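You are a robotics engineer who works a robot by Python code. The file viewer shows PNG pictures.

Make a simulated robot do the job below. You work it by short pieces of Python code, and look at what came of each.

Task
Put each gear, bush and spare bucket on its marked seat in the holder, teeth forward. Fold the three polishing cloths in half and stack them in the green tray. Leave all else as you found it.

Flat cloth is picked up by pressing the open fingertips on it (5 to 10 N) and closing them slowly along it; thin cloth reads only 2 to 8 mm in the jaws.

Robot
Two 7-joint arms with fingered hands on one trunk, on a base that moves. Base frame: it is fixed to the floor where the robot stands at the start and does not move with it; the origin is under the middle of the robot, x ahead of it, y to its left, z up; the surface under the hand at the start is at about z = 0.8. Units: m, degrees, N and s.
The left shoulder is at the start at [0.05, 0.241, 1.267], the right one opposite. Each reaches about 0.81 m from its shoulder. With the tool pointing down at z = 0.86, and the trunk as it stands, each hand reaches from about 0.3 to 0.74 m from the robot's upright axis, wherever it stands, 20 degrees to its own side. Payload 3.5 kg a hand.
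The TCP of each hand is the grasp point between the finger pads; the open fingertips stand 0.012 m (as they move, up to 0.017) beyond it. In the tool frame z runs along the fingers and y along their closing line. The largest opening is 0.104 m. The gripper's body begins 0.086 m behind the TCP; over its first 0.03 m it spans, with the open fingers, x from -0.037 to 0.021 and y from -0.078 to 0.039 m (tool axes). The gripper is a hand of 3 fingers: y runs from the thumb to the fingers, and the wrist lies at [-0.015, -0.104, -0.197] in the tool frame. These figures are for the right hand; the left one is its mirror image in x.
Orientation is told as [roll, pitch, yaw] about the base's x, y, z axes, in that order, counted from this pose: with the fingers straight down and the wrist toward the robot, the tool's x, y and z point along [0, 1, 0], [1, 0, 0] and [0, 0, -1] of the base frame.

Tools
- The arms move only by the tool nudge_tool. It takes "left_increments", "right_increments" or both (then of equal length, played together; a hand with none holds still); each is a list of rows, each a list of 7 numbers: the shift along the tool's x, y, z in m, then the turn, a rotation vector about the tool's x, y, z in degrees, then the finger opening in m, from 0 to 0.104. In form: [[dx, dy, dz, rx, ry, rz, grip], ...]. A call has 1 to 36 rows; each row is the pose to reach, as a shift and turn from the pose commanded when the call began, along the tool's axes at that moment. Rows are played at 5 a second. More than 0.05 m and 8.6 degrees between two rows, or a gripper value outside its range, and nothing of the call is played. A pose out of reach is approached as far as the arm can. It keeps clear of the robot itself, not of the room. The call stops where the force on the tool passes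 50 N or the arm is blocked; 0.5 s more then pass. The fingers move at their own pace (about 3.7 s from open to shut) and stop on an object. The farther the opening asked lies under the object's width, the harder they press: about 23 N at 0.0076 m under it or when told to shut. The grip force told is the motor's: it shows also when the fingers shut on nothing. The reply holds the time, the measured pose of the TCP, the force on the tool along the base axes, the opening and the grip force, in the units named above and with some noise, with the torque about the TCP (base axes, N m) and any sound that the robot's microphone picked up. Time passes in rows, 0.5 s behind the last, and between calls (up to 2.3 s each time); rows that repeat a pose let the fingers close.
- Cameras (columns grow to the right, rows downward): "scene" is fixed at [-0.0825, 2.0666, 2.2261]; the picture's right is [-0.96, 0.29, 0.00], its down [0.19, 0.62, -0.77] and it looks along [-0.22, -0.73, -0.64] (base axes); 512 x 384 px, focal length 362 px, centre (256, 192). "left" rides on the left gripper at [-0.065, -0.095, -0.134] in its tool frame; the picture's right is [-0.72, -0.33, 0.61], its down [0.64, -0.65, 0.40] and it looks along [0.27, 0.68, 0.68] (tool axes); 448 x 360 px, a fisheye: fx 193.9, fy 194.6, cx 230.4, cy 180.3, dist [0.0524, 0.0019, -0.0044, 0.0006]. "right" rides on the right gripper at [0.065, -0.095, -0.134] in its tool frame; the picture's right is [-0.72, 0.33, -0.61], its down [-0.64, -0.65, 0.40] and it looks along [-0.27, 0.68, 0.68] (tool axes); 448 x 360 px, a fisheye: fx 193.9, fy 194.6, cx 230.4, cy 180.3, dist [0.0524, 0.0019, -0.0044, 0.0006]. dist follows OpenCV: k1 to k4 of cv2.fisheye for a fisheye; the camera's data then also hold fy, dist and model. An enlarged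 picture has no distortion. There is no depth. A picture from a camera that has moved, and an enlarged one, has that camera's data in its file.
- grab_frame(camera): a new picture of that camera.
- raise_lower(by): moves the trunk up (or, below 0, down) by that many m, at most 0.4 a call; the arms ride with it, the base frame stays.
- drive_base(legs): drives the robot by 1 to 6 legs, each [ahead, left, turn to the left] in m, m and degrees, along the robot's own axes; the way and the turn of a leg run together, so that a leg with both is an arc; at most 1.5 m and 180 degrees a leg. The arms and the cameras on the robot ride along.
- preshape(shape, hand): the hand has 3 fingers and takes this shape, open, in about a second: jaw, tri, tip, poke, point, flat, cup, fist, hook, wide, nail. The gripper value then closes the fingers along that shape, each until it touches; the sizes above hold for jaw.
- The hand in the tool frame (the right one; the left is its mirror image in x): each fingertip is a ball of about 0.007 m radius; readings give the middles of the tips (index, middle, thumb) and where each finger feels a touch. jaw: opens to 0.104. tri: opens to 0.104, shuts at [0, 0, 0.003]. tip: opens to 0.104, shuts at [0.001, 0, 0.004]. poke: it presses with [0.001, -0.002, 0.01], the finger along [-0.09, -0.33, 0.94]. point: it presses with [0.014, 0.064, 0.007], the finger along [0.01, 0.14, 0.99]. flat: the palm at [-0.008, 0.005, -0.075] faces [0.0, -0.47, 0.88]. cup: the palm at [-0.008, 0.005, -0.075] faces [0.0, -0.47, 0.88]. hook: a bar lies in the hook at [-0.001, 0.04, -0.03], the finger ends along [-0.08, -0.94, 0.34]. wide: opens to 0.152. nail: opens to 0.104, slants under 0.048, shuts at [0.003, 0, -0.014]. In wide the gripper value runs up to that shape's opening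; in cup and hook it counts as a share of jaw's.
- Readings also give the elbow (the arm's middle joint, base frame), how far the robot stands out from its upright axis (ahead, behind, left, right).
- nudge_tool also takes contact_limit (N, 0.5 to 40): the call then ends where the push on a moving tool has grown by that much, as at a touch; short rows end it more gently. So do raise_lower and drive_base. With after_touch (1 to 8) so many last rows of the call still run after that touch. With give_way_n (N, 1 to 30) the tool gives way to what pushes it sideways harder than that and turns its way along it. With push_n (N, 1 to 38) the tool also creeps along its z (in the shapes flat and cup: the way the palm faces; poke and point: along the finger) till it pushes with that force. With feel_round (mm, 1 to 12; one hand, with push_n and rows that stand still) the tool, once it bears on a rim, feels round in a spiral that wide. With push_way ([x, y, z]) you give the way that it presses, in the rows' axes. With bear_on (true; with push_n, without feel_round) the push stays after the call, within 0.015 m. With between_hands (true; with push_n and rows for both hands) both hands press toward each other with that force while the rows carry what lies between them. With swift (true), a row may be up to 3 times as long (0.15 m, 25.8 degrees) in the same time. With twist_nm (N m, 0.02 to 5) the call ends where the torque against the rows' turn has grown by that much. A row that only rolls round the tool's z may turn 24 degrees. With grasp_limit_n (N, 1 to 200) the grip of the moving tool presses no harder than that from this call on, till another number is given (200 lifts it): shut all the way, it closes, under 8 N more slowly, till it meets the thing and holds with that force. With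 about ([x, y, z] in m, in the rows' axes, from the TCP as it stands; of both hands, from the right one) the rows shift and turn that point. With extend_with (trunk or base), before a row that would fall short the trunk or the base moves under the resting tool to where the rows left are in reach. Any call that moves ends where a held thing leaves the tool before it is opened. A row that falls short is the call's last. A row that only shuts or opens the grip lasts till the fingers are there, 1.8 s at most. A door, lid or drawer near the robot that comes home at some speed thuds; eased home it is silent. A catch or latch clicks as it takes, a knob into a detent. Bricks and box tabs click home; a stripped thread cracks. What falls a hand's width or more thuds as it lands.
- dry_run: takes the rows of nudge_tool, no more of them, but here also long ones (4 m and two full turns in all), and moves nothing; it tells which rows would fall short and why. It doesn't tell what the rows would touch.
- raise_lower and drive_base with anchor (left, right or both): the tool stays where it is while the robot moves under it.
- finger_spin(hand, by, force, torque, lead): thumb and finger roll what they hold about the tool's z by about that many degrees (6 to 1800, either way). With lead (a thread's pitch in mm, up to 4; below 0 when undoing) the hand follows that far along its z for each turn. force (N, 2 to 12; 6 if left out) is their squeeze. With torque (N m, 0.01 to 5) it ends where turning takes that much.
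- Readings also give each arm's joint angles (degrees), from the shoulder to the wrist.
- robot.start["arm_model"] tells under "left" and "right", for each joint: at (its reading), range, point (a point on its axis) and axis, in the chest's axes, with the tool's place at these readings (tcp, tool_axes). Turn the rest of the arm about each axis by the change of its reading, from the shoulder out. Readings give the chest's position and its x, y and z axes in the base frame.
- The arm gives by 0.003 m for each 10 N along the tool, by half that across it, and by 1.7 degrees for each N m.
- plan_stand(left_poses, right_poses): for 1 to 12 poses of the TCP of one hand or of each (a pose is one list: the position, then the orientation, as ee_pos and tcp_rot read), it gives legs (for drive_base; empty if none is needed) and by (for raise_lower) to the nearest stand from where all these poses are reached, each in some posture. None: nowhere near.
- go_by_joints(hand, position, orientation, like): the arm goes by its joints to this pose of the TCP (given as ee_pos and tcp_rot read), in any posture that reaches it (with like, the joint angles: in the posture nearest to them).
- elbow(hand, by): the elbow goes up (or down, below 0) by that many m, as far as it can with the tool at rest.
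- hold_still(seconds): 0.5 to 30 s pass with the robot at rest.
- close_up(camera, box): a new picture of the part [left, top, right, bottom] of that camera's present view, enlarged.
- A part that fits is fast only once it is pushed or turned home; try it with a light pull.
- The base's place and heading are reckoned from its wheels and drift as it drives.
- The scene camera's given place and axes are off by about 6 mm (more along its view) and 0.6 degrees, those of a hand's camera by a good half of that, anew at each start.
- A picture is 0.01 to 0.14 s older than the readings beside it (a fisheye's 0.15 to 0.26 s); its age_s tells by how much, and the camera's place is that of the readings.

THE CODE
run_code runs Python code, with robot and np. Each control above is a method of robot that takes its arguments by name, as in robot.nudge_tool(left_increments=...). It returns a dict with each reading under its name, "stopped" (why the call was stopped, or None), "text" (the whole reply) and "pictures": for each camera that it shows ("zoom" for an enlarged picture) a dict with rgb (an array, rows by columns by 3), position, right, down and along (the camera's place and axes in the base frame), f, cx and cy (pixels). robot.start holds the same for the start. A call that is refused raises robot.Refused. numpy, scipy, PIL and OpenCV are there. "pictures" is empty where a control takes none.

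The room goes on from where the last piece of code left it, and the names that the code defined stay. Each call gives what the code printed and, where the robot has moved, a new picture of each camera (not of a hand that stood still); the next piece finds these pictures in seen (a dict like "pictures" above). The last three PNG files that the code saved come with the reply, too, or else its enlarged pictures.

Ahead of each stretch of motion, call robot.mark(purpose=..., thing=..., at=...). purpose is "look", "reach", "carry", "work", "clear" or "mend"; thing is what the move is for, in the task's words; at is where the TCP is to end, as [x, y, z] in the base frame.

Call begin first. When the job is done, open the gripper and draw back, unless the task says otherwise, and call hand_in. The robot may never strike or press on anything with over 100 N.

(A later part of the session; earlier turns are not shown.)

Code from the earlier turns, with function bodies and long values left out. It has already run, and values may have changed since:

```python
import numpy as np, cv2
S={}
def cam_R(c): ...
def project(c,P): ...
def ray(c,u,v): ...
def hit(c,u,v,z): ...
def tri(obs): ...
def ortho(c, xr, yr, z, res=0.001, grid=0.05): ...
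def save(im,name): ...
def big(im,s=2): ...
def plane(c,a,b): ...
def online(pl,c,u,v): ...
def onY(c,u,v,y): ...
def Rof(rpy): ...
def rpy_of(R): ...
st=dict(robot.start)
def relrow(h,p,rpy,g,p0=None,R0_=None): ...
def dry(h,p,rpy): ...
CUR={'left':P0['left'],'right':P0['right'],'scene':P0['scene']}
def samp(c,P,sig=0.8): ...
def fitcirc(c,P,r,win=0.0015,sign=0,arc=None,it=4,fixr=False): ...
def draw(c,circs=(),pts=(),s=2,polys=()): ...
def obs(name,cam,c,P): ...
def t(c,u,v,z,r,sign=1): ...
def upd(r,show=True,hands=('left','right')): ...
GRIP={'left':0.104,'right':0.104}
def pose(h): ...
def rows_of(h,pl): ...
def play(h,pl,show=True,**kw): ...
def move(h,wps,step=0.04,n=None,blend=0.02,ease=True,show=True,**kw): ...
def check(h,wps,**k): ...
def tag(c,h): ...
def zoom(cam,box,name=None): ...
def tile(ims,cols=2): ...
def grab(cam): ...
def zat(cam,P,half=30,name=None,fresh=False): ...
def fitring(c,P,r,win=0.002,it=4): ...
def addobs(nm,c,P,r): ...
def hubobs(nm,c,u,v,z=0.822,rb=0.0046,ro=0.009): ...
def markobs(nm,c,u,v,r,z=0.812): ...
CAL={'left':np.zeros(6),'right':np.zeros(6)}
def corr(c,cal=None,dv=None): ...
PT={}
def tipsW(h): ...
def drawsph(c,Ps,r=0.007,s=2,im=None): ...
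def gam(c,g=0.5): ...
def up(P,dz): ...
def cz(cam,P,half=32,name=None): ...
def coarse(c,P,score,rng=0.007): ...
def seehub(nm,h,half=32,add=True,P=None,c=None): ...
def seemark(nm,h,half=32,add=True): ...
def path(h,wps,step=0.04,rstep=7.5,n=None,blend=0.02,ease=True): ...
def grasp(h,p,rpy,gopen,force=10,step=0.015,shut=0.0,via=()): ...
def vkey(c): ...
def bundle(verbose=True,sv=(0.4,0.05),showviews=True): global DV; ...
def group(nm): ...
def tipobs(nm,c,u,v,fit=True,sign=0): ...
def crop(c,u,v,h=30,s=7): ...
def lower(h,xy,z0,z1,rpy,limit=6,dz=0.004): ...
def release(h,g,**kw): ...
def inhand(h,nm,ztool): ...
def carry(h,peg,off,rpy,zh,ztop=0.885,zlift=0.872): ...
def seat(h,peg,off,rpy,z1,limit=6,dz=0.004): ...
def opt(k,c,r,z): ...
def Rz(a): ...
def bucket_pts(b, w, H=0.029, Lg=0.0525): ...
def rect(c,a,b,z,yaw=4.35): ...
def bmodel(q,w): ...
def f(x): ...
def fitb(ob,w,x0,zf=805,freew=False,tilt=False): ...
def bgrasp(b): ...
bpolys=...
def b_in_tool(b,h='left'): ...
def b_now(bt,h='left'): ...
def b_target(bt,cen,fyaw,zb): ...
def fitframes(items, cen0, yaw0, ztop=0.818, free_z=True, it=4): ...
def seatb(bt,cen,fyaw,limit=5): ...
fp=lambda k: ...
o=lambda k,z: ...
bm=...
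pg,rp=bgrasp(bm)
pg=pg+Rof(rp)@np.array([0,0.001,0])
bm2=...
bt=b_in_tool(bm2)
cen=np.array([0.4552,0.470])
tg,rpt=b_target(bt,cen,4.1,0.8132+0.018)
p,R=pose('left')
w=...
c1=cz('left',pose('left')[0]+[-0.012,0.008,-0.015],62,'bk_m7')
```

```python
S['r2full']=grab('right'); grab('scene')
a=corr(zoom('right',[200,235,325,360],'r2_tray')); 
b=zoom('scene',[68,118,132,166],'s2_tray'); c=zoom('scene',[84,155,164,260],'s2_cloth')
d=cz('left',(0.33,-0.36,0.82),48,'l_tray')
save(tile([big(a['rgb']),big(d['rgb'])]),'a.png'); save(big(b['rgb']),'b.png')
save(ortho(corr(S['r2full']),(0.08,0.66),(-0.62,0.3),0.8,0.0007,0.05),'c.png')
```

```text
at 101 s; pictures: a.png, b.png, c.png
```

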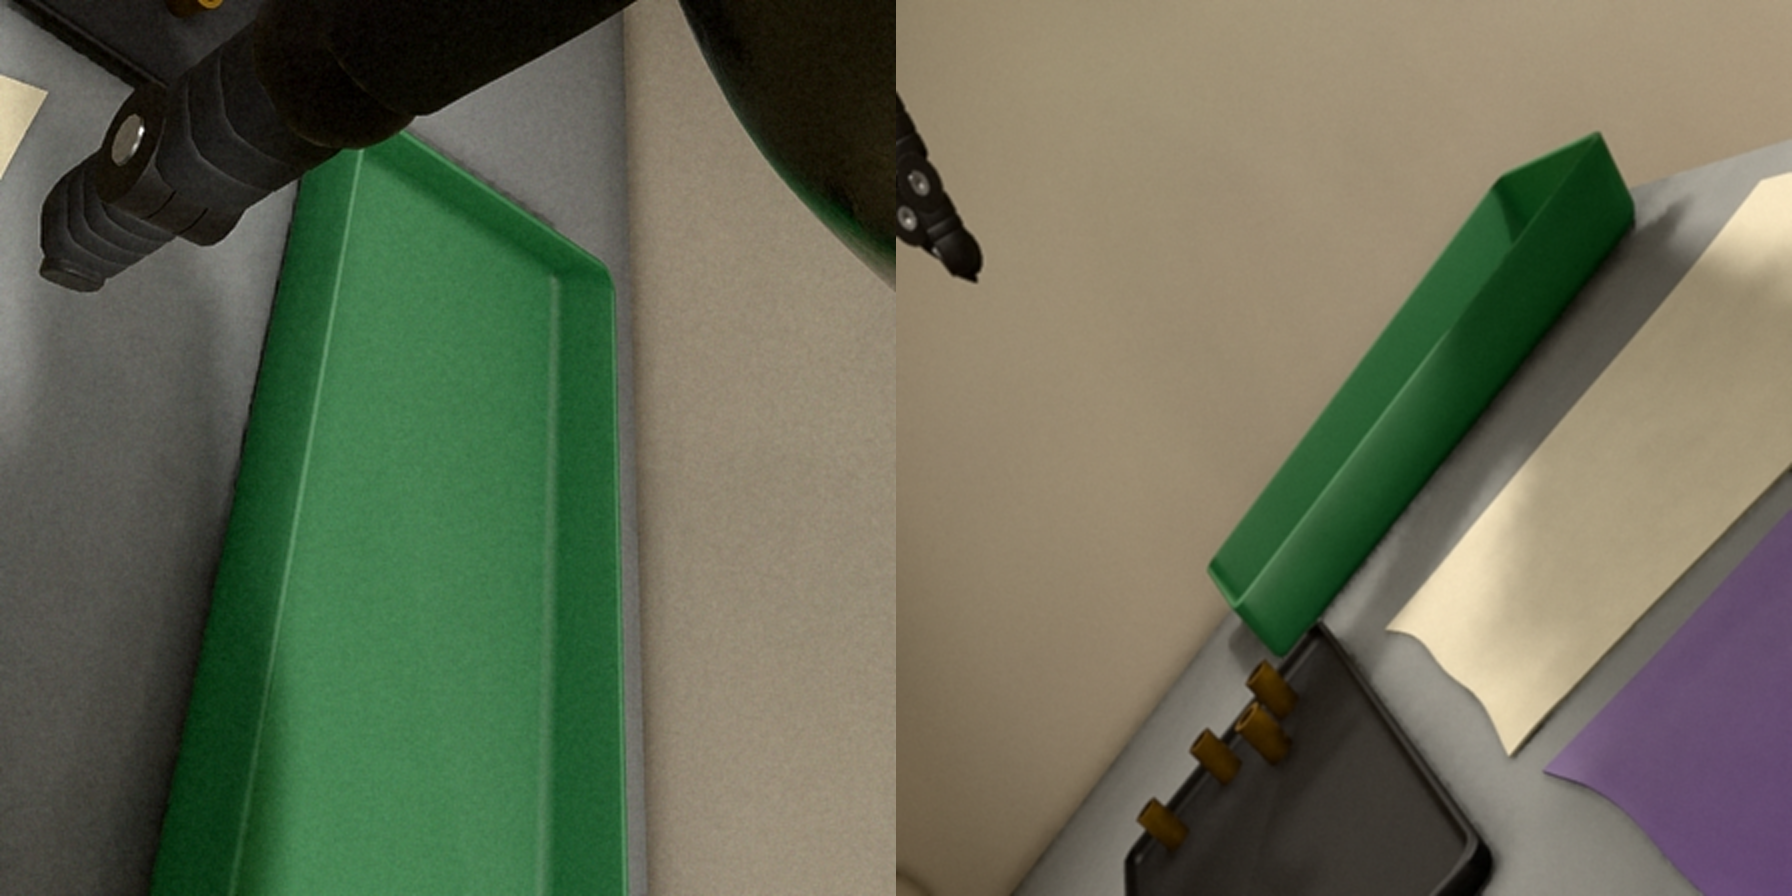

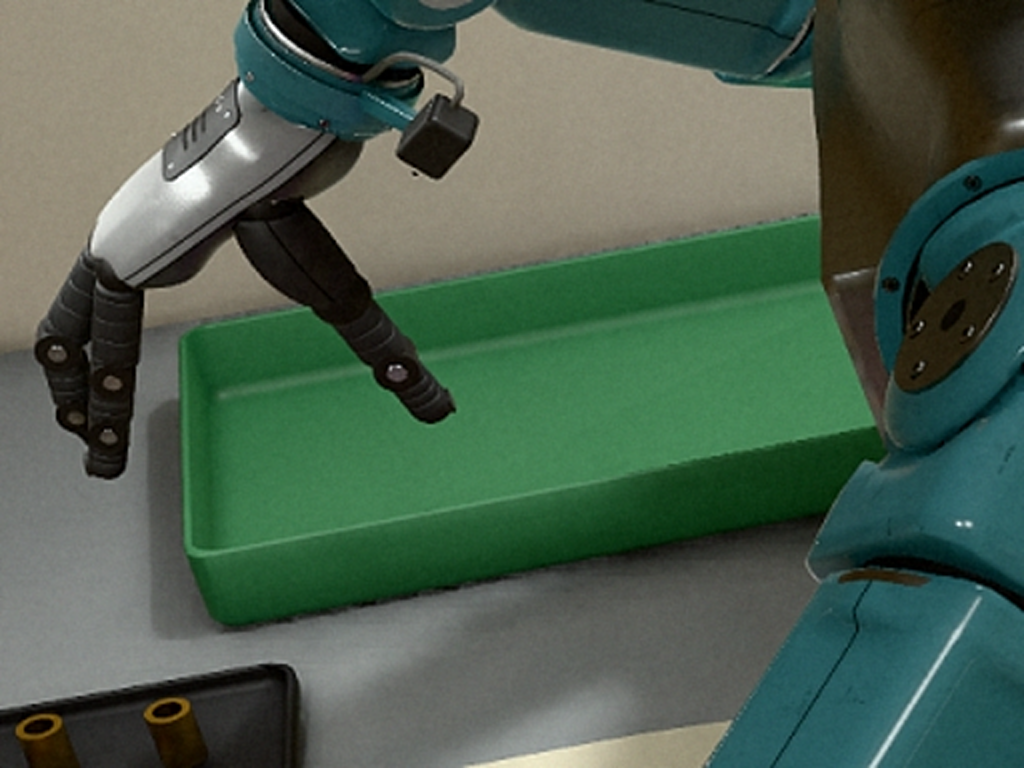

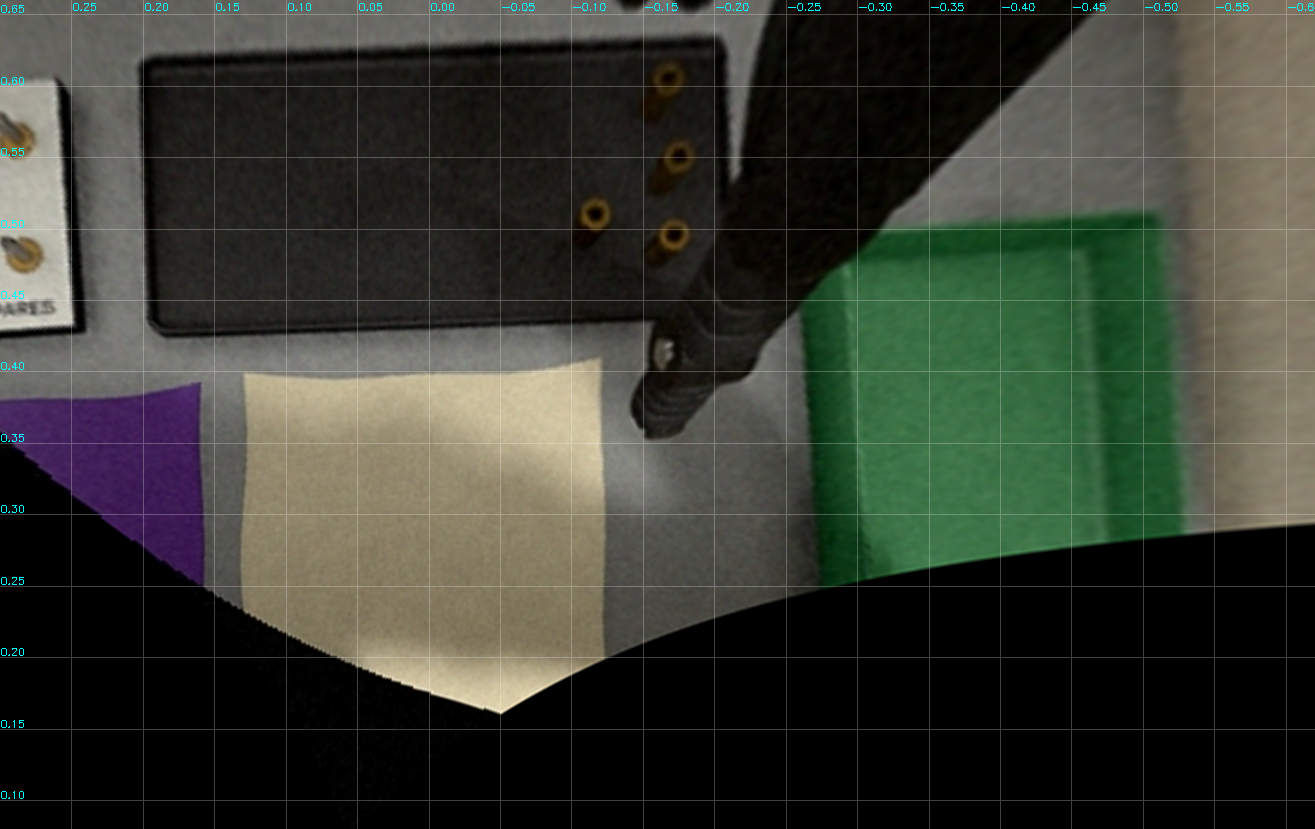

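```python
print(tri([(d,(1237-896)/2,608/2),(b,192/2,553/2)]),tri([(d,(1207-896)/2,570/2),(b,185/2,330/2),(a,612/2,272/2)]))
for zz in (0.84,0.845): print(hit(d,(1599-896)/2,132/2,zz).round(3),hit(d,(1500-896)/2,176/2,zz).round(3))
def pad(pl,n): return pl+[pl[-1]]*(n-len(pl))
def play2(pl,pr,show=True,**kw):
    n=max(len(pl),len(pr)); pl=pad(pl,n); pr=pad(pr,n)
    r=robot.nudge_tool(left_increments=rows_of('left',pl),right_increments=rows_of('right',pr),**kw)
    GRIP['left']=pl[-1][2]; GRIP['right']=pr[-1][2]; return upd(r,show)
def check2(pl,pr):
    n=max(len(pl),len(pr)); pl=pad(pl,n); pr=pad(pr,n)
    return [l for l in robot.dry_run(left_increments=rows_of('left',pl),right_increments=rows_of('right',pr))['text'].split('\n') if 'fingertips' not in l]
# right camera view of bushes and peg marks from here, for its calibration
for n in ('b1','b2','b3','b4'): seehub(n,'right',add=False)
for n in ('p1','p3'): seemark(n,'right',add=False)
robot.mark(purpose='clear',thing='middle spare bucket',at=[0.464,0.469,0.885])
release('left',0.051)
p,R=pose('left'); rp0=(0,0,rpy_of(R)[2])
pl=path('left',[([p[0],p[1],0.885],rp0,0.051),([0.45,0.50,0.92],(0,0,-70),0.06),([0.41,0.60,0.97],(0,0,0),0.06)],blend=0.015)
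rpB=(0,0,25); P=PT['b1']; tg=list(P[:2]-(Rof(rpB)@np.array([-0.002,0,0]))[:2])
pr=path('right',[(tg+[0.89],rpB,0.034),(tg+[0.853],rpB,0.034)],n=len(pl))
print(check2(pl,pr))
```

```text
(array([ 0.47229354, -0.27103853,  0.83500411]), array([0.001, 0.001])) (array([ 0.48784361, -0.45819321,  0.83627251]), array([0.0013, 0.0029, 0.0017]))
[ 0.17  -0.275  0.84 ] [ 0.184 -0.46   0.84 ]
[ 0.179 -0.241  0.845] [ 0.192 -0.419  0.845]
b1 [ 0.4918 -0.1066  0.8287] d [-1.4 -1.9] 11.66 18.08 0.06 0.05
b2 [ 0.4786 -0.157   0.8287] d [-1.6 -1.7] 11.6 18.01 0.07 0.05
b3 [ 0.5287 -0.1602  0.8287] d [-1.7 -2. ] 11.64 18.07 0.08 0.07
b4 [ 0.5784 -0.1535  0.8287] d [-1.9 -2.3] 11.64 18.04 0.08 0.09
p1 [0.5515 0.2787 0.8132] d [ 0.3 -2.7] 22.57 0.04
p3 [0.4739 0.2734 0.8132] d [ 0.4 -1.9] 21.79 0.06
t 102.6 stopped: None
  left [0.4637 0.4687 0.8304] [  0.   -0.3 -85.3] F [-0.3, 0.3, 1.1] w 0.05 gf 0.1
   left joints allow a turn about the tool's z of: [110.0, -30.0]
['every row is in reach']
at 103 s; pictures: scene, left, 317_zoom.png, 318_zoom.png, 319_zoom.png
```

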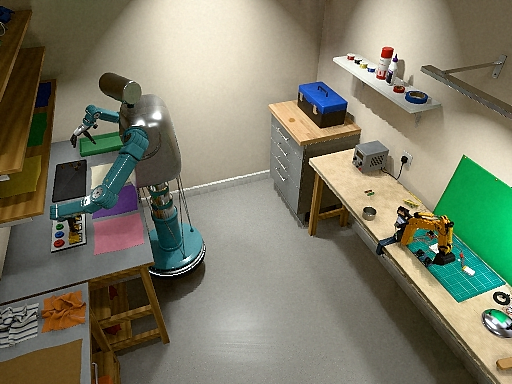

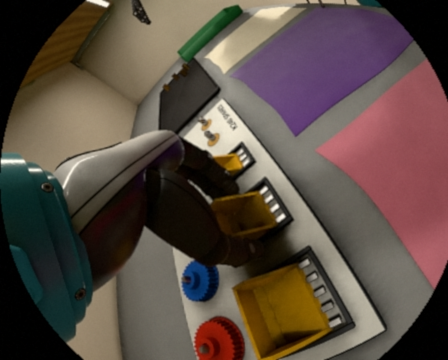

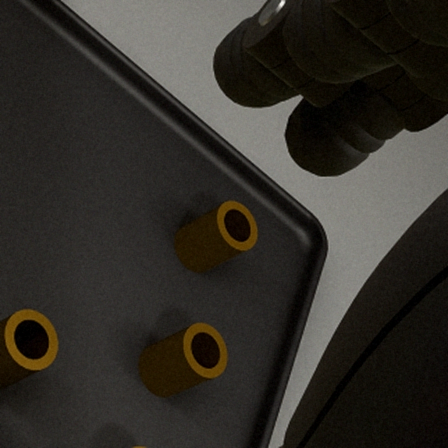

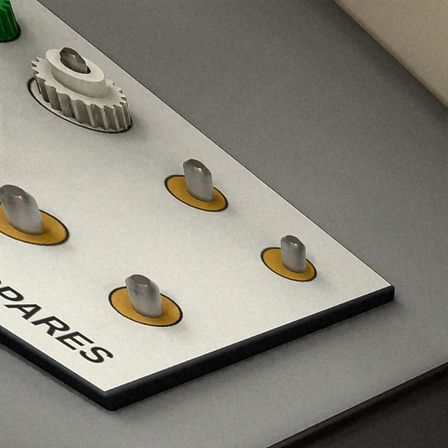

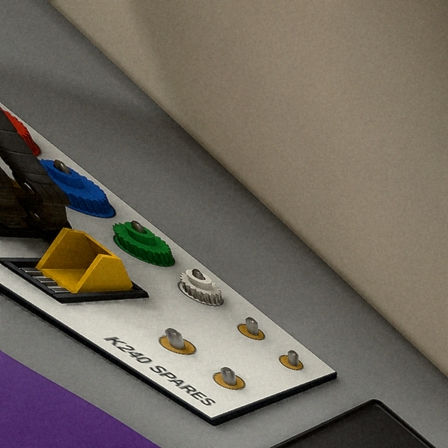

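```python
robot.mark(purpose='reach',thing='bush',at=tg+[0.822])
play2(pl,pr)
print(st['right_joint angles'],st['right_elbow'],st['left_elbow'])
grab('right')
ims=[]
BS={}
for n in ('b1','b2','b3','b4'):
    q=seehub(n,'right',add=False); ims.append(q[1]); BS[n]=q[0]
save(tile(ims,4),'a.png')
```

```text
t 106.1 stopped: None
  left [0.4096 0.5993 0.9711] [ 0.5 -0.1  0.2] F [0.2, -1.1, 0.0] w 0.0584 gf 0.0
  right [ 0.4923 -0.1027  0.8528] [ 0.1  0.2 25. ] F [0.2, -0.1, 0.9] w 0.0333 gf 0.0
   left joints allow a turn about the tool's z of: [200.0, -120.0] | right joints allow a turn about the tool's z of: [180.0, -100.0]
[20.1, 41.1, -19.2, 93.1, 49.8, -58.2, -10.4] [0.131, -0.219, 1.049] [0.079, 0.754, 1.253]
b1 [ 0.4907 -0.1065  0.8287] d [-2.4 -1.9] 11.62 17.81 0.02 0.02
b2 [ 0.4778 -0.1567  0.8287] d [-2.4 -1.4] 11.63 17.87 0.02 0.02
b3 [ 0.5244 -0.1648  0.8287] d [-6.  -6.6] 11.64 18.89 0.2 0.19
b4 [ 0.5772 -0.1505  0.8287] d [-3.1  0.6] 11.51 17.84 0.21 0.19
at 106 s; pictures: scene, right, left, a.png
```

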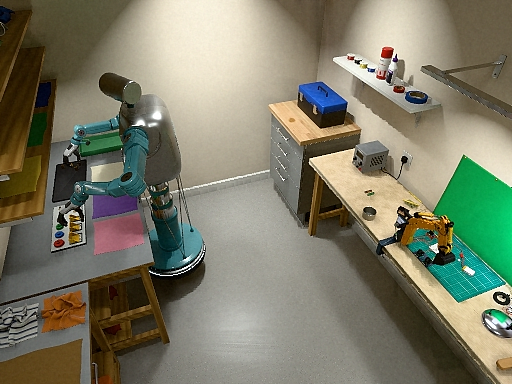

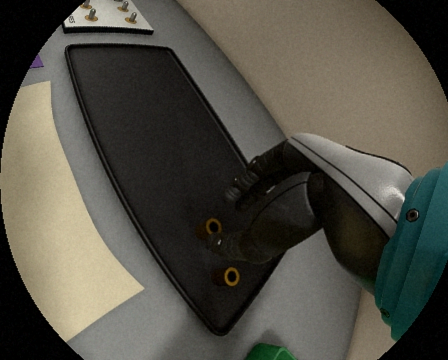

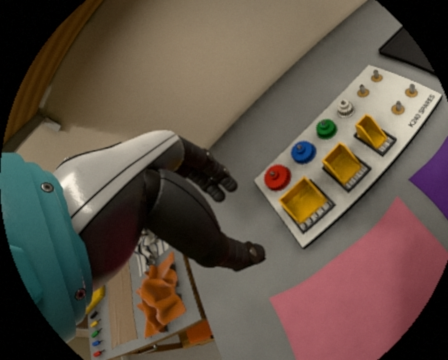

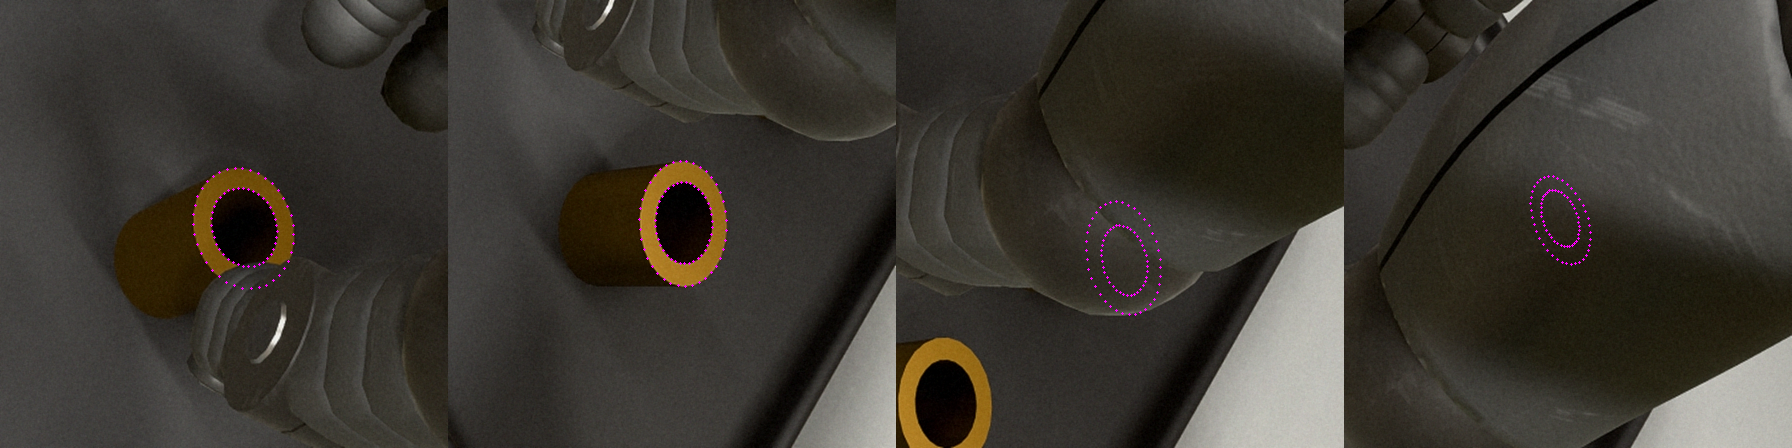

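```python
CAL['right'][2]=0.8
q=seehub('b1','right',add=False); P=q[0]
tg=list(P[:2]-(Rof(rpB)@np.array([-0.002,0.0005,0]))[:2])
robot.mark(purpose='reach',thing='bush',at=tg+[0.822])
r=grasp('right',tg+[0.822],rpB,0.034,force=8)
zg=pose('right')[0][2]
off,im0=inhand('right','b1',zg-0.8287)
q=seehub('b2','right',add=False)
save(tile([im0,q[1]]),'a.png')
```

```text
b1 [ 0.4918 -0.1068  0.8287] d [-1.3 -2.1] 11.74 17.98 0.04 0.02
t 109.5 stopped: None
  right [ 0.4908 -0.1056  0.8219] [-0.2 -0.2 25.1] F [0.5, 0.2, -0.2] w 0.0095 gf 5.9
   right joints allow a turn about the tool's z of: [170.0, -80.0]
[[0.0064, 0.0109, 0.0044], [-0.0111, 0.009, 0.0037], [-0.0003, -0.0148, 0.003]]
b1 [ 0.4902 -0.1088  0.8287] d [-1.6 -0.9] 11.79 18.14 0.03 0.06
in tool [-0.0027 -0.0019 -0.0068] touch [[0.003, 0.0049, 0.0036], [-0.0079, 0.0057, 0.0038], [0.0, -0.0103, 0.0031]]
b2 [ 0.4795 -0.1578  0.8287] d [-0.6 -2.5] 11.88 18.2 0.02 0.03
at 109 s; pictures: scene, right, a.png
```

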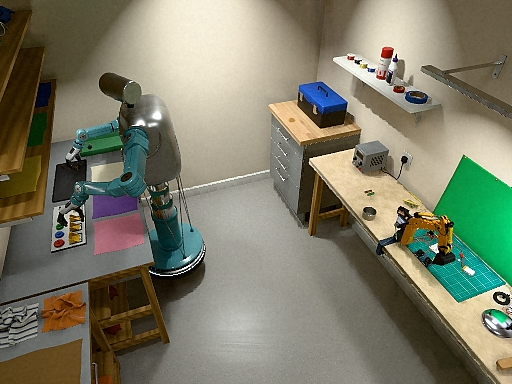

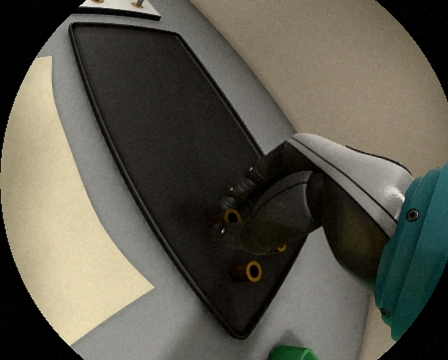

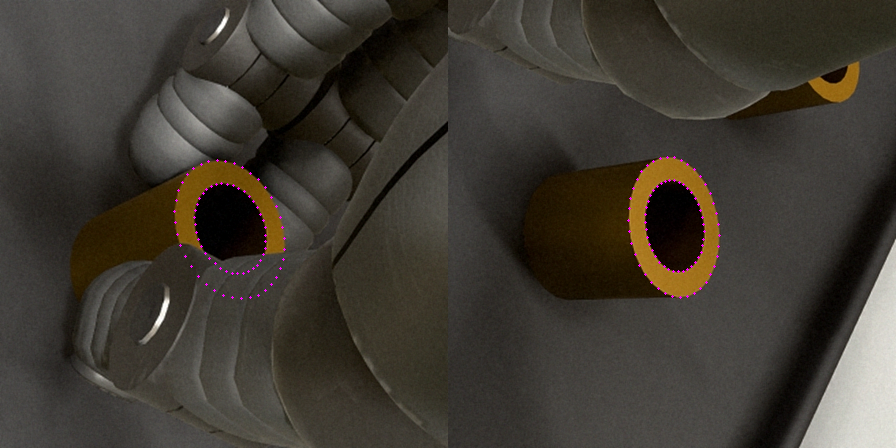

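```python
for y in (25,35,45): print(y,dry('right',(0.549,0.331,0.827),(0,0,y)).split('\n')[0][:140])
def carry_w(h,xy,rpy,zh,ztop=0.88,zlift=0.868):
    p,R=pose(h); d=xy-p[:2]; u=d/np.linalg.norm(d); rp0=np.array([0,0,rpy_of(R)[2]]); rpy=np.array(rpy,float)
    return [([p[0],p[1],zlift],rp0,None),(list(p[:2]+0.04*u)+[ztop],rp0+(rpy-rp0)*0.1,None),(list(xy-0.03*u)+[ztop],rp0+(rpy-rp0)*0.95,None),(list(xy)+[zh+0.006],rpy,None),(list(xy)+[zh],rpy,None)]
rpP=(0,0,35); xy=PT['tp2'][:2]-(Rof(rpP)@np.r_[off[:2],0])[:2]
w=carry_w('right',xy,rpP,0.866)
print(check('right',w+[(list(xy)+[0.826],rpP,None)],blend=0.015))
```

```text
25 every row is in reach
35 every row is in reach
45 every row is in reach
every row is in reach
at 109 s; pictures: scene
```

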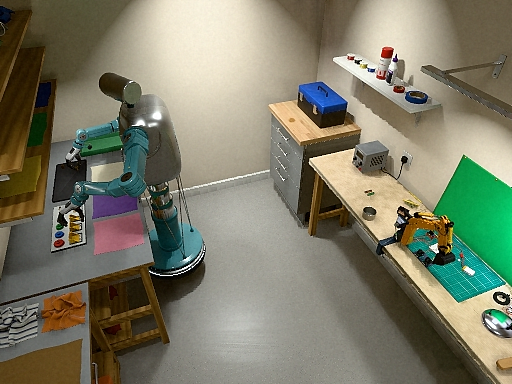

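```python
robot.mark(purpose='carry',thing='bush',at=list(xy)+[0.829])
move('right',w,blend=0.015)
print(st['right_joint angles'],st['right_elbow'])
off2,im=inhand('right','b1',off[2])
p,R=pose('right')
c=cz('right',p+[0,0,-0.018],36,'rb_1')
top=p+R@off2
ims=[draw(c,[(top,0.009),(top+R@np.array([0,0,0.0237]),0.009),(PT['tp2'],0.003),(PT['p2'],0.0113)],s=1)]
def seetip(nm,h,half=30):
    P=PT[nm]; c=cz(h,P,half); r=0.0021 if group(nm)=='gtip' else 0.003
    Q=coarse(c,P,lambda f:np.abs(np.sign((f(r+.0004)-f(r-.0004)).sum(-1)).mean(1))**2*np.sqrt(np.abs((f(r+.0004)-f(r-.0004)).sum(-1))).mean(1),0.004)
    Q,rr,e=fitcirc(c,Q,r,win=0.0007,it=3); print(nm,Q.round(4),((Q-P)*1000).round(1)[:2],round(rr*2000,2),round(e,2))
    return Q,draw(c,[(Q,rr)],s=1),e
for n in ('tgw','tgg','tp4','tp3','tp1'): ims.append(seetip(n,'right')[1])
for n in ('p4','p3'): ims.append(seemark(n,'right',add=False)[1])
save(tile(ims,4),'a.png')
```

```text
t 112.9 stopped: None
  right [0.549  0.3334 0.8671] [ 0.2  0.1 34.7] F [0.2, 0.4, -0.5] w 0.0088 gf 5.6
   right joints allow a turn about the tool's z of: [40.0, -30.0]
[59.2, -11.1, -66.8, 47.2, 31.4, -50.8, 23.0] [0.288, 0.055, 1.106]
b1 [0.5494 0.3301 0.8739] d [-1.1 -1.2] 11.52 17.5 0.11 0.19
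in tool [-0.0029 -0.0016 -0.0068] touch [[0.0042, 0.006, 0.004], [-0.0073, 0.0049, 0.0038], [-0.0013, -0.0104, 0.0033]]
tgw [0.5456 0.3845 0.8389] [ 1.2 -1. ] 4.41 0.03
tgg [0.539  0.4365 0.8389] [-1.1 -4.7] 5.58 0.23
tp4 [0.469  0.3221 0.8309] [ 0.  -1.3] 6.01 0.02
tp3 [0.4728 0.2716 0.8309] [-0.  -2.2] 6.04 0.02
tp1 [0.5535 0.2776 0.8309] [ 1.  -2.3] 6.03 0.04
p4 [0.4697 0.3231 0.8132] d [-0.  -1.4] 22.88 0.05
p3 [0.4733 0.2734 0.8132] d [-0.2 -1.9] 22.84 0.05
at 113 s; pictures: scene, right, a.png
```

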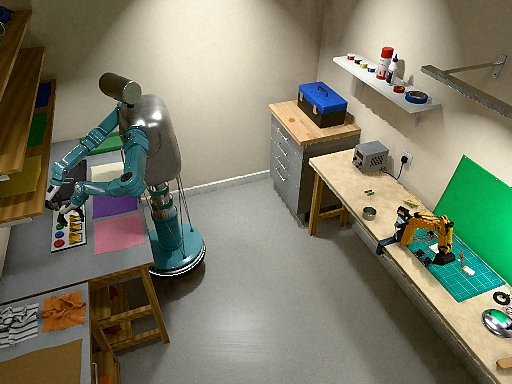

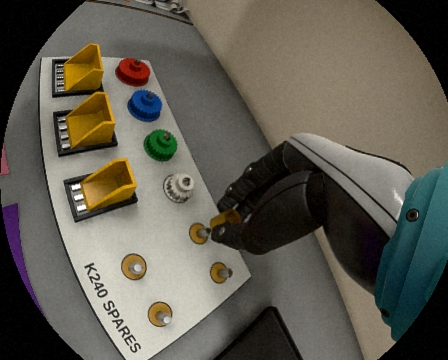

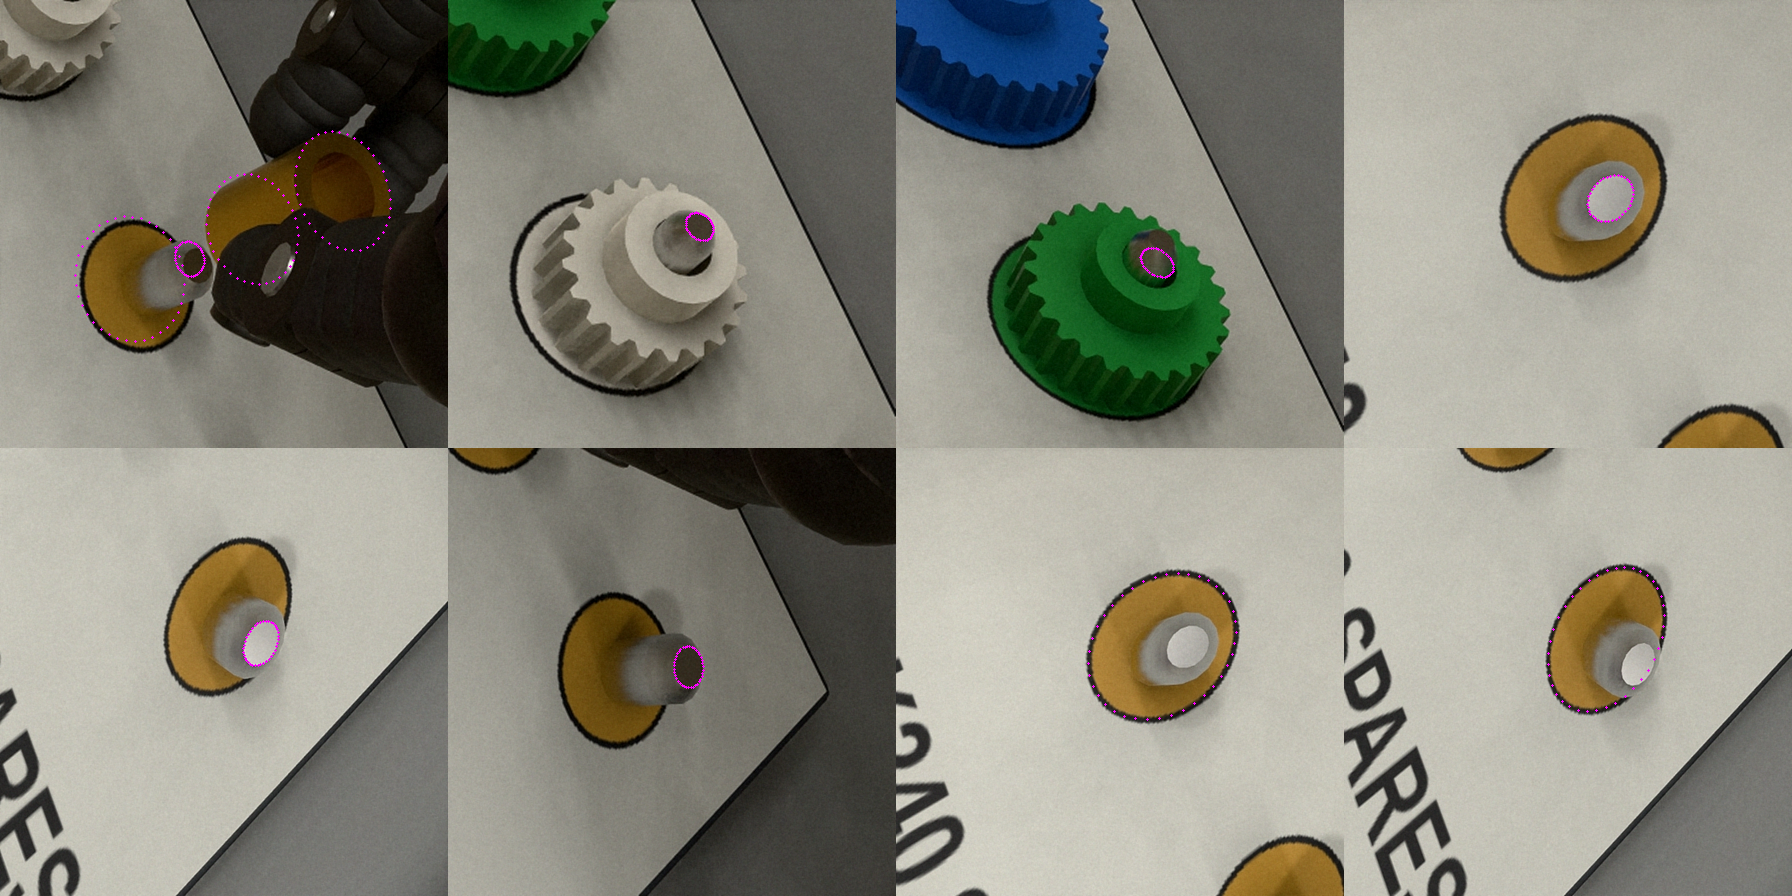

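```python
Q,_,e=seetip('tp2','right')
LP={'tp2':Q,'tp1':np.array([0.5535,0.2776,0.8309]),'tp4':np.array([0.469,0.3221,0.8309]),'tp3':np.array([0.4728,0.2716,0.8309])}
cp=corr(CUR['right'])['position']
for k in LP: PT[k]=LP[k]-0.007*np.r_[(LP[k]-cp)[:2],0]; print(k,PT[k].round(4))
if e<0.1:
    seat('right','tp2',np.array([-0.0028,-0.0017,0]),rpP,zg+0.0062,limit=6)
    grab('right'); z=zat('right',pose('right')[0]+[0,0,-0.008],40); save(big(gam(z,0.7)['rgb']),'a.png')
```

```text
tp2 [0.5498 0.328  0.8309] [ 1.  -1.6] 6.0 0.02
tp2 [0.549  0.328  0.8309]
tp1 [0.5527 0.278  0.8309]
tp4 [0.4688 0.3222 0.8309]
tp3 [0.4725 0.272  0.8309]
lateral correction mm [-0.2 -2.1]
t 115.4 stopped: None
  right [0.5497 0.3312 0.8295] [-0.2 -0.3 35.3] F [-0.3, 0.5, 3.5] w 0.0101 gf 6.1
   right joints allow a turn about the tool's z of: [30.0, -10.0]
at 115 s; pictures: scene, right, a.png
```

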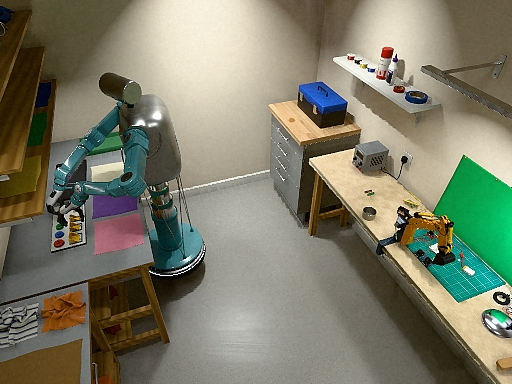

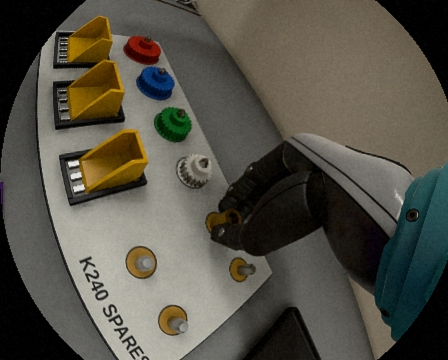

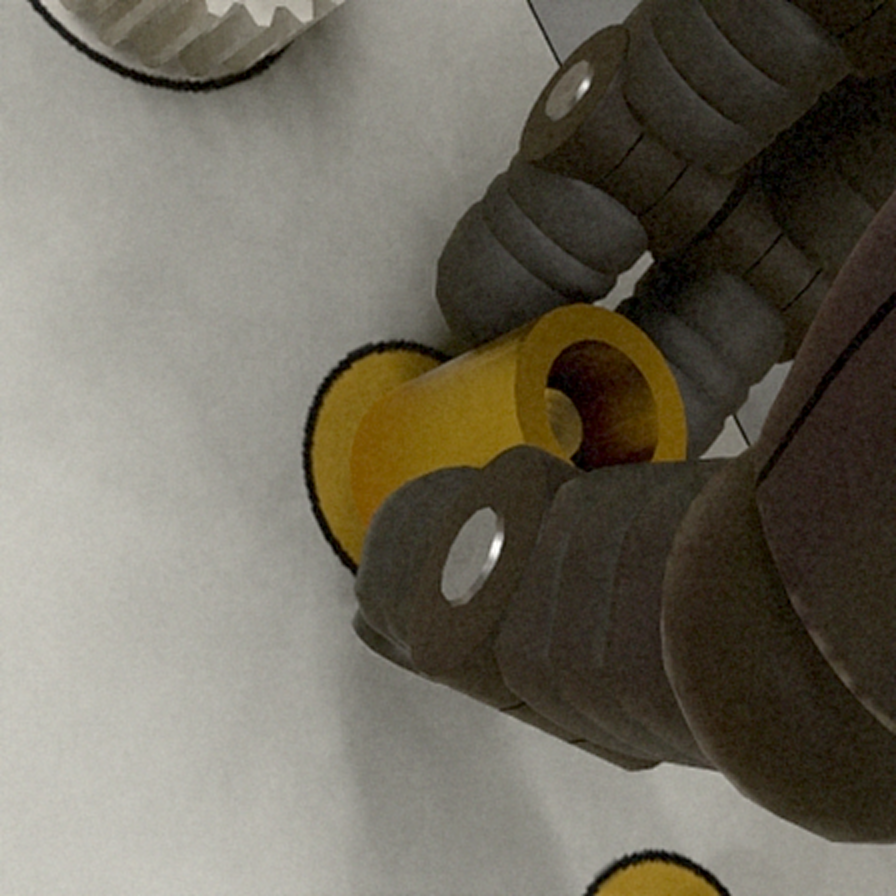

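```python
def fetch_bush(nm,rpy=(0,0,35)):
    h='right'; p,R=pose(h)
    robot.mark(purpose='clear',thing='bush',at=[p[0],p[1],0.872])
    release(h,0.031)
    P=PT[nm]+np.array([-0.0012,-0.002,0]); o=(Rof(rpy)@np.array([-0.0025,-0.001,0]))[:2]; xy=P[:2]-o
    robot.mark(purpose='reach',thing='bush',at=list(xy)+[0.822])
    move(h,carry_w(h,xy,rpy,0.85,ztop=0.876,zlift=0.868),blend=0.015)
    grab(h); q=seehub(nm,h,add=False,P=P)
    if np.linalg.norm(q[0]-P)>0.004 or abs(q[3]-0.0059)>0.0003: save(q[1],'a.png'); return None
    xy=q[0][:2]-o
    grasp(h,list(xy)+[0.822],rpy,0.031,force=8)
    zg=pose(h)[0][2]; off,im=inhand(h,nm,zg-0.8287)
    return zg,off,[q[1],im]
def place_bush(nm,peg,zg,off,ims,rpy=(0,0,35)):
    h='right'; xy=PT[peg][:2]-(Rof(rpy)@np.r_[off[:2],0])[:2]
    robot.mark(purpose='carry',thing='bush',at=list(xy)+[0.829])
    move(h,carry_w(h,xy,rpy,0.866),blend=0.015)
    off2,im=inhand(h,nm,off[2]); p,R=pose(h); top=p+R@off2
    Q,im2,e=seetip(peg,h)
    c=cz(h,p+[0,0,-0.018],36); ims=ims+[draw(c,[(top,0.009),(top+R@np.array([0,0,0.0237]),0.009),(Q,0.003)],s=1)]
    ok=np.linalg.norm(off2-off)<0.0012 and e<0.1 and np.linalg.norm(Q-PT[peg])<0.003
    if ok:
        cp=corr(CUR[h])['position']; PT[peg]=Q-0.004*np.r_[(Q-cp)[:2],0]
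        seat(h,peg,(off+off2)/2,rpy,zg+0.0062,limit=6)
        grab(h); ims.append(gam(zat(h,pose(h)[0]+[0,0,-0.008],40),0.7))
    save(tile(ims,4),'a.png'); print('lowered' if ok else 'NOT lowered')
f_=fetch_bush('b2')
if f_ and 0.006<st['right_grip_width']<0.014: place_bush('b2','tp1',*f_)
```

```text
t 116.8 stopped: None
  right [0.5494 0.3309 0.8281] [-0.2 -0.2 35.2] F [0.3, 0.3, 0.5] w 0.0297 gf 0.0
   right joints allow a turn about the tool's z of: [30.0, -10.0]
t 120.5 stopped: None
  right [ 0.4784 -0.1544  0.8499] [ 0.1  0.2 35.2] F [0.1, 0.1, 0.7] w 0.0297 gf 0.1
   right joints allow a turn about the tool's z of: [0.0, -80.0]
b2 [ 0.4804 -0.1574  0.8287] d [ 1.4 -0.1] 11.89 18.19 0.02 0.05
t 123.2 stopped: None
  right [ 0.4797 -0.1551  0.822 ] [ 0.1  0.1 34.7] F [0.4, 0.5, 1.2] w 0.0073 gf 5.4
   right joints allow a turn about the tool's z of: [0.0, -70.0]
[[0.0057, 0.0127, 0.0044], [-0.0116, 0.0112, 0.0047], [0.0016, -0.0127, 0.0028]]
b2 [ 0.4826 -0.156   0.8287] d [1.4 1.1] 11.72 17.89 0.04 0.07
in tool [-0.0024  0.0018 -0.0067] touch [[0.0027, 0.0094, 0.0035], [-0.0065, 0.0082, 0.0052], [-0.001, -0.0072, 0.0033]]
t 126.6 stopped: None
  right [0.5489 0.2791 0.8665] [-0.3 -0.1 35.2] F [0.5, -0.7, -0.6] w 0.0084 gf 5.9
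   right joints allow a turn about the tool's z of: [60.0, -40.0]
b2 [0.5519 0.2774 0.8732] d [1.6 0.4] 11.78 18.34 0.12 0.11
in tool [-0.0031  0.0015 -0.0067] touch [[0.0027, 0.0089, 0.0039], [-0.0077, 0.0067, 0.0047], [-0.0018, -0.0081, 0.0023]]
tp1 [0.5534 0.2783 0.8309] [0.7 0.3] 5.94 0.04
lateral correction mm [1.1 0.5]
t 129.4 stopped: None
  right [0.5502 0.2797 0.8291] [ 0.1 -0.2 34.8] F [1.8, -1.1, 2.6] w 0.0098 gf 8.4
   right joints allow a turn about the tool's z of: [60.0, -10.0]
lowered
at 129 s; pictures: scene, right, a.png
```

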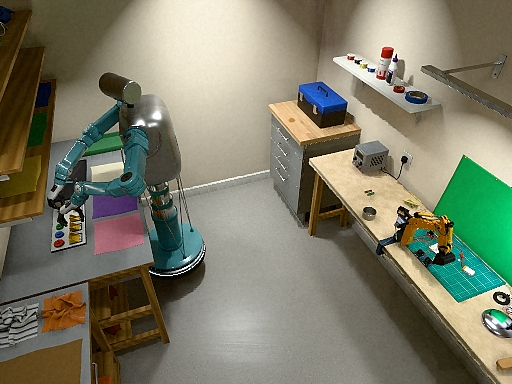

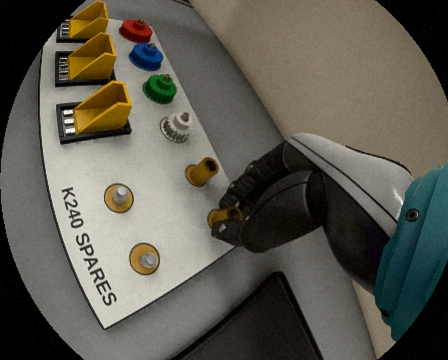

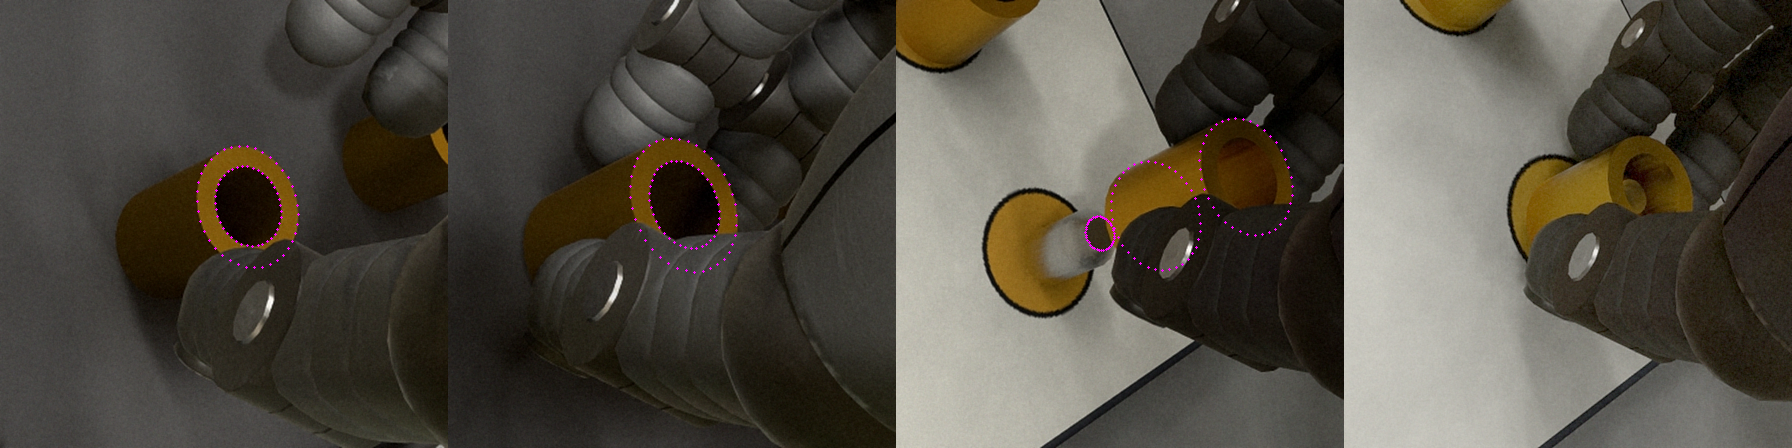

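```python
f_=fetch_bush('b3')
if f_ and 0.006<st['right_grip_width']<0.014: place_bush('b3','tp4',*f_)
```

```text
t 130.8 stopped: None
  right [0.55   0.2799 0.8279] [ 0.1 -0.2 34.8] F [0.5, 0.0, 0.6] w 0.0283 gf 0.1
   right joints allow a turn about the tool's z of: [60.0, -10.0]
t 134.2 stopped: None
  right [ 0.5293 -0.1575  0.85  ] [ 0.1  0.2 35.1] F [0.7, 0.7, 0.6] w 0.0283 gf 0.1
   right joints allow a turn about the tool's z of: [0.0, -40.0]
b3 [ 0.5304 -0.1603  0.8287] d [ 1.2 -0.1] 11.84 18.16 0.04 0.04
t 136.7 stopped: None
  right [ 0.53   -0.1581  0.8219] [ 0.1  0.2 35.1] F [0.1, -0.2, 0.9] w 0.0091 gf 7.7
   right joints allow a turn about the tool's z of: [0.0, -30.0]
[[0.0062, 0.0091, 0.0042], [-0.0111, 0.0115, 0.0045], [0.0, -0.0139, 0.0033]]
b3 [ 0.5323 -0.1616  0.8287] d [ 0.9 -1.4] 11.56 17.67 0.05 0.09
in tool [-0.0041 -0.0001 -0.0068] touch [[0.0022, 0.0057, 0.005], [-0.008, 0.0071, 0.0039], [-0.0016, -0.0096, 0.0024]]
t 140.3 stopped: None
  right [0.4671 0.3258 0.8665] [-0.2 -0.2 35.1] F [1.0, -0.4, -0.2] w 0.0091 gf 7.7
   right joints allow a turn about the tool's z of: [60.0, -70.0]
b3 [0.4617 0.3307 0.8733] d [-6.8  7. ] 10.89 18.42 0.22 0.21
in tool [ 0.0071 -0.0016 -0.0068] touch [[0.0023, 0.006, 0.004], [-0.0083, 0.0065, 0.0043], [-0.0022, -0.0083, 0.0034]]
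tp4 [0.4695 0.3238 0.8309] [0.8 1.6] 5.92 0.02
NOT lowered
at 140 s; pictures: scene, right, a.png
```

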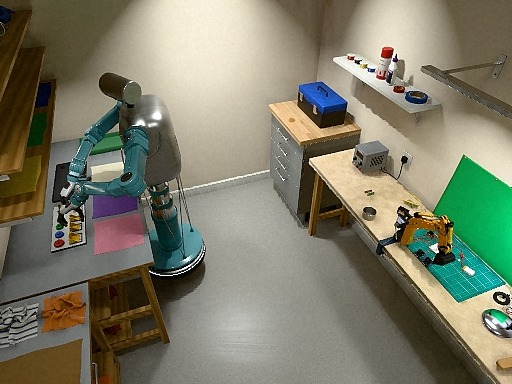

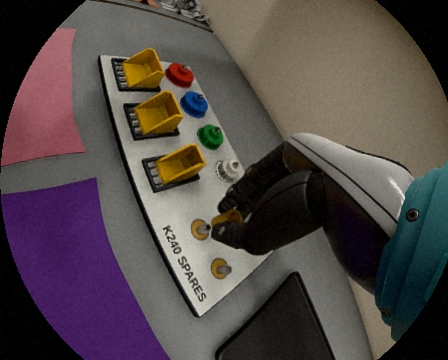

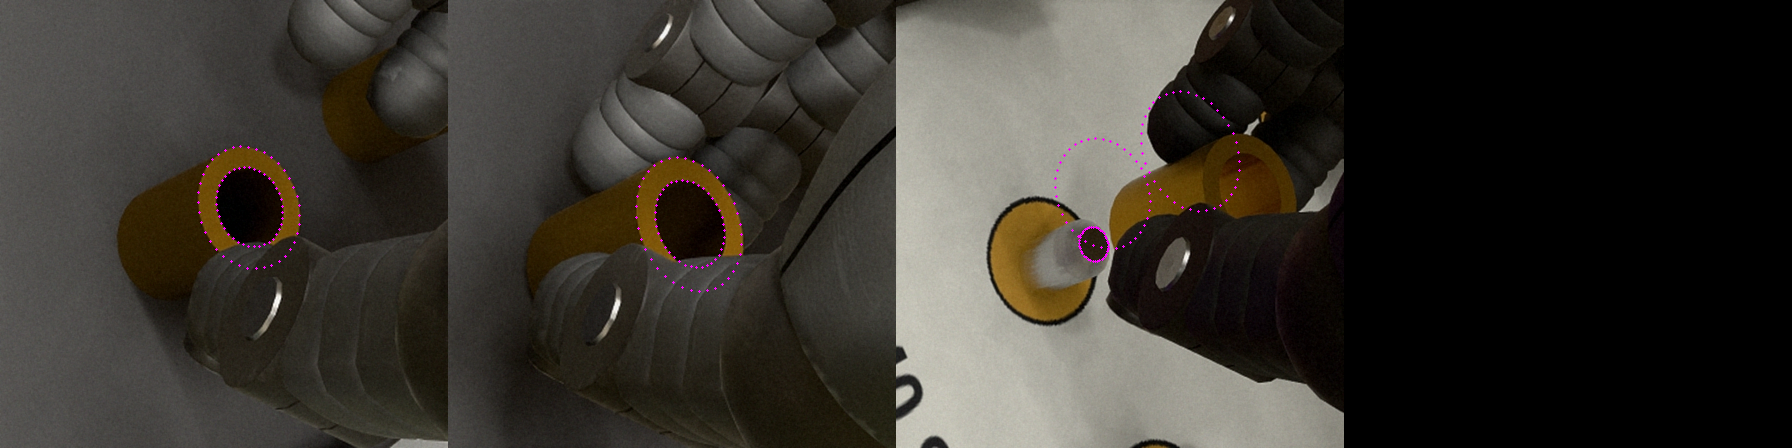

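```python
zg,off,_=f_; p,R=pose('right'); top=p+R@off
c=cz('right',p+[0,0,-0.005],28)
Q2,r2,e2=fitcirc(c,top,0.009,win=0.001); o2=R.T@(Q2-p); print(o2.round(4),r2,e2)
save(draw(gam(c,0.7),[(top,0.009),(top,0.0058),(top+R@np.array([0,0,0.0237]),0.009)],s=2),'a.png')
```

```text
[-0.0045 -0.0004 -0.0068] 0.008986076221906525 0.08280706450694655
at 140 s; pictures: a.png
```

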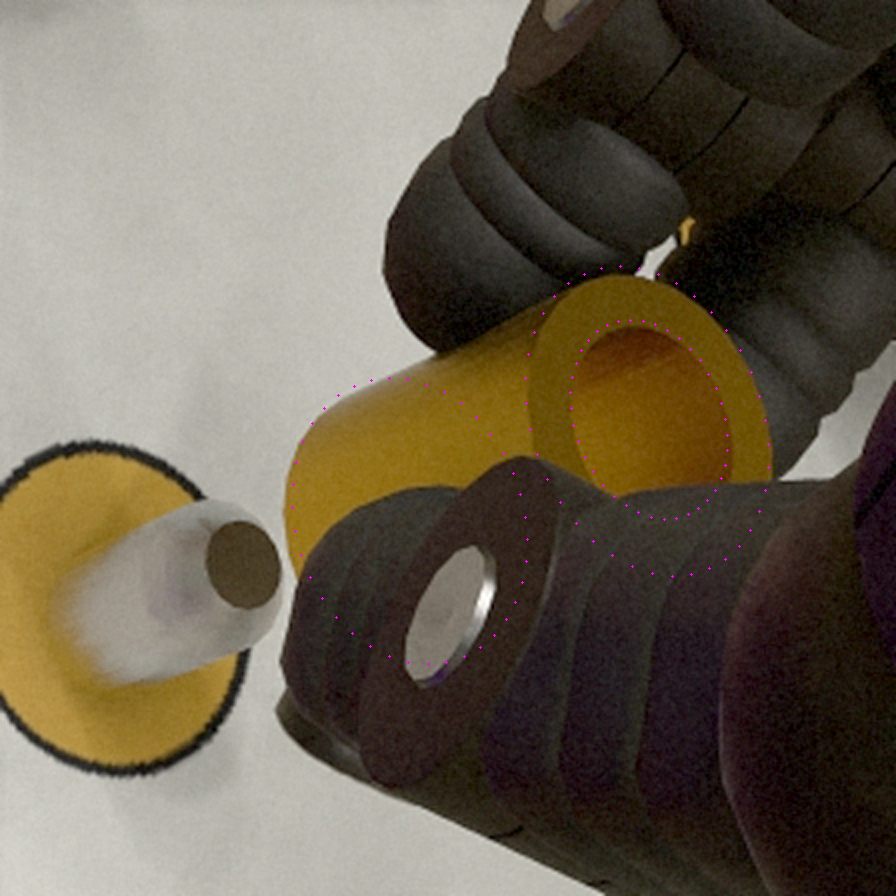

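```python
PT['tp4']=np.array([0.4691,0.3237,0.8309])
robot.mark(purpose='carry',thing='bush',at=[0.467,0.327,0.829])
seat('right','tp4',np.array([-0.0042,-0.0005,0]),(0,0,35),zg+0.0062,limit=6)
grab('right'); save(gam(zat('right',pose('right')[0]+[0,0,-0.008],40),0.7)['rgb'],'a.png')
```

```text
lateral correction mm [0.  1.6]
t 142.9 stopped: None
  right [0.4671 0.3273 0.8289] [ 0.1  0.  34.7] F [0.2, -2.2, 4.2] w 0.0095 gf 8.0
   right joints allow a turn about the tool's z of: [50.0, -30.0]
at 143 s; pictures: scene, right, a.png
```

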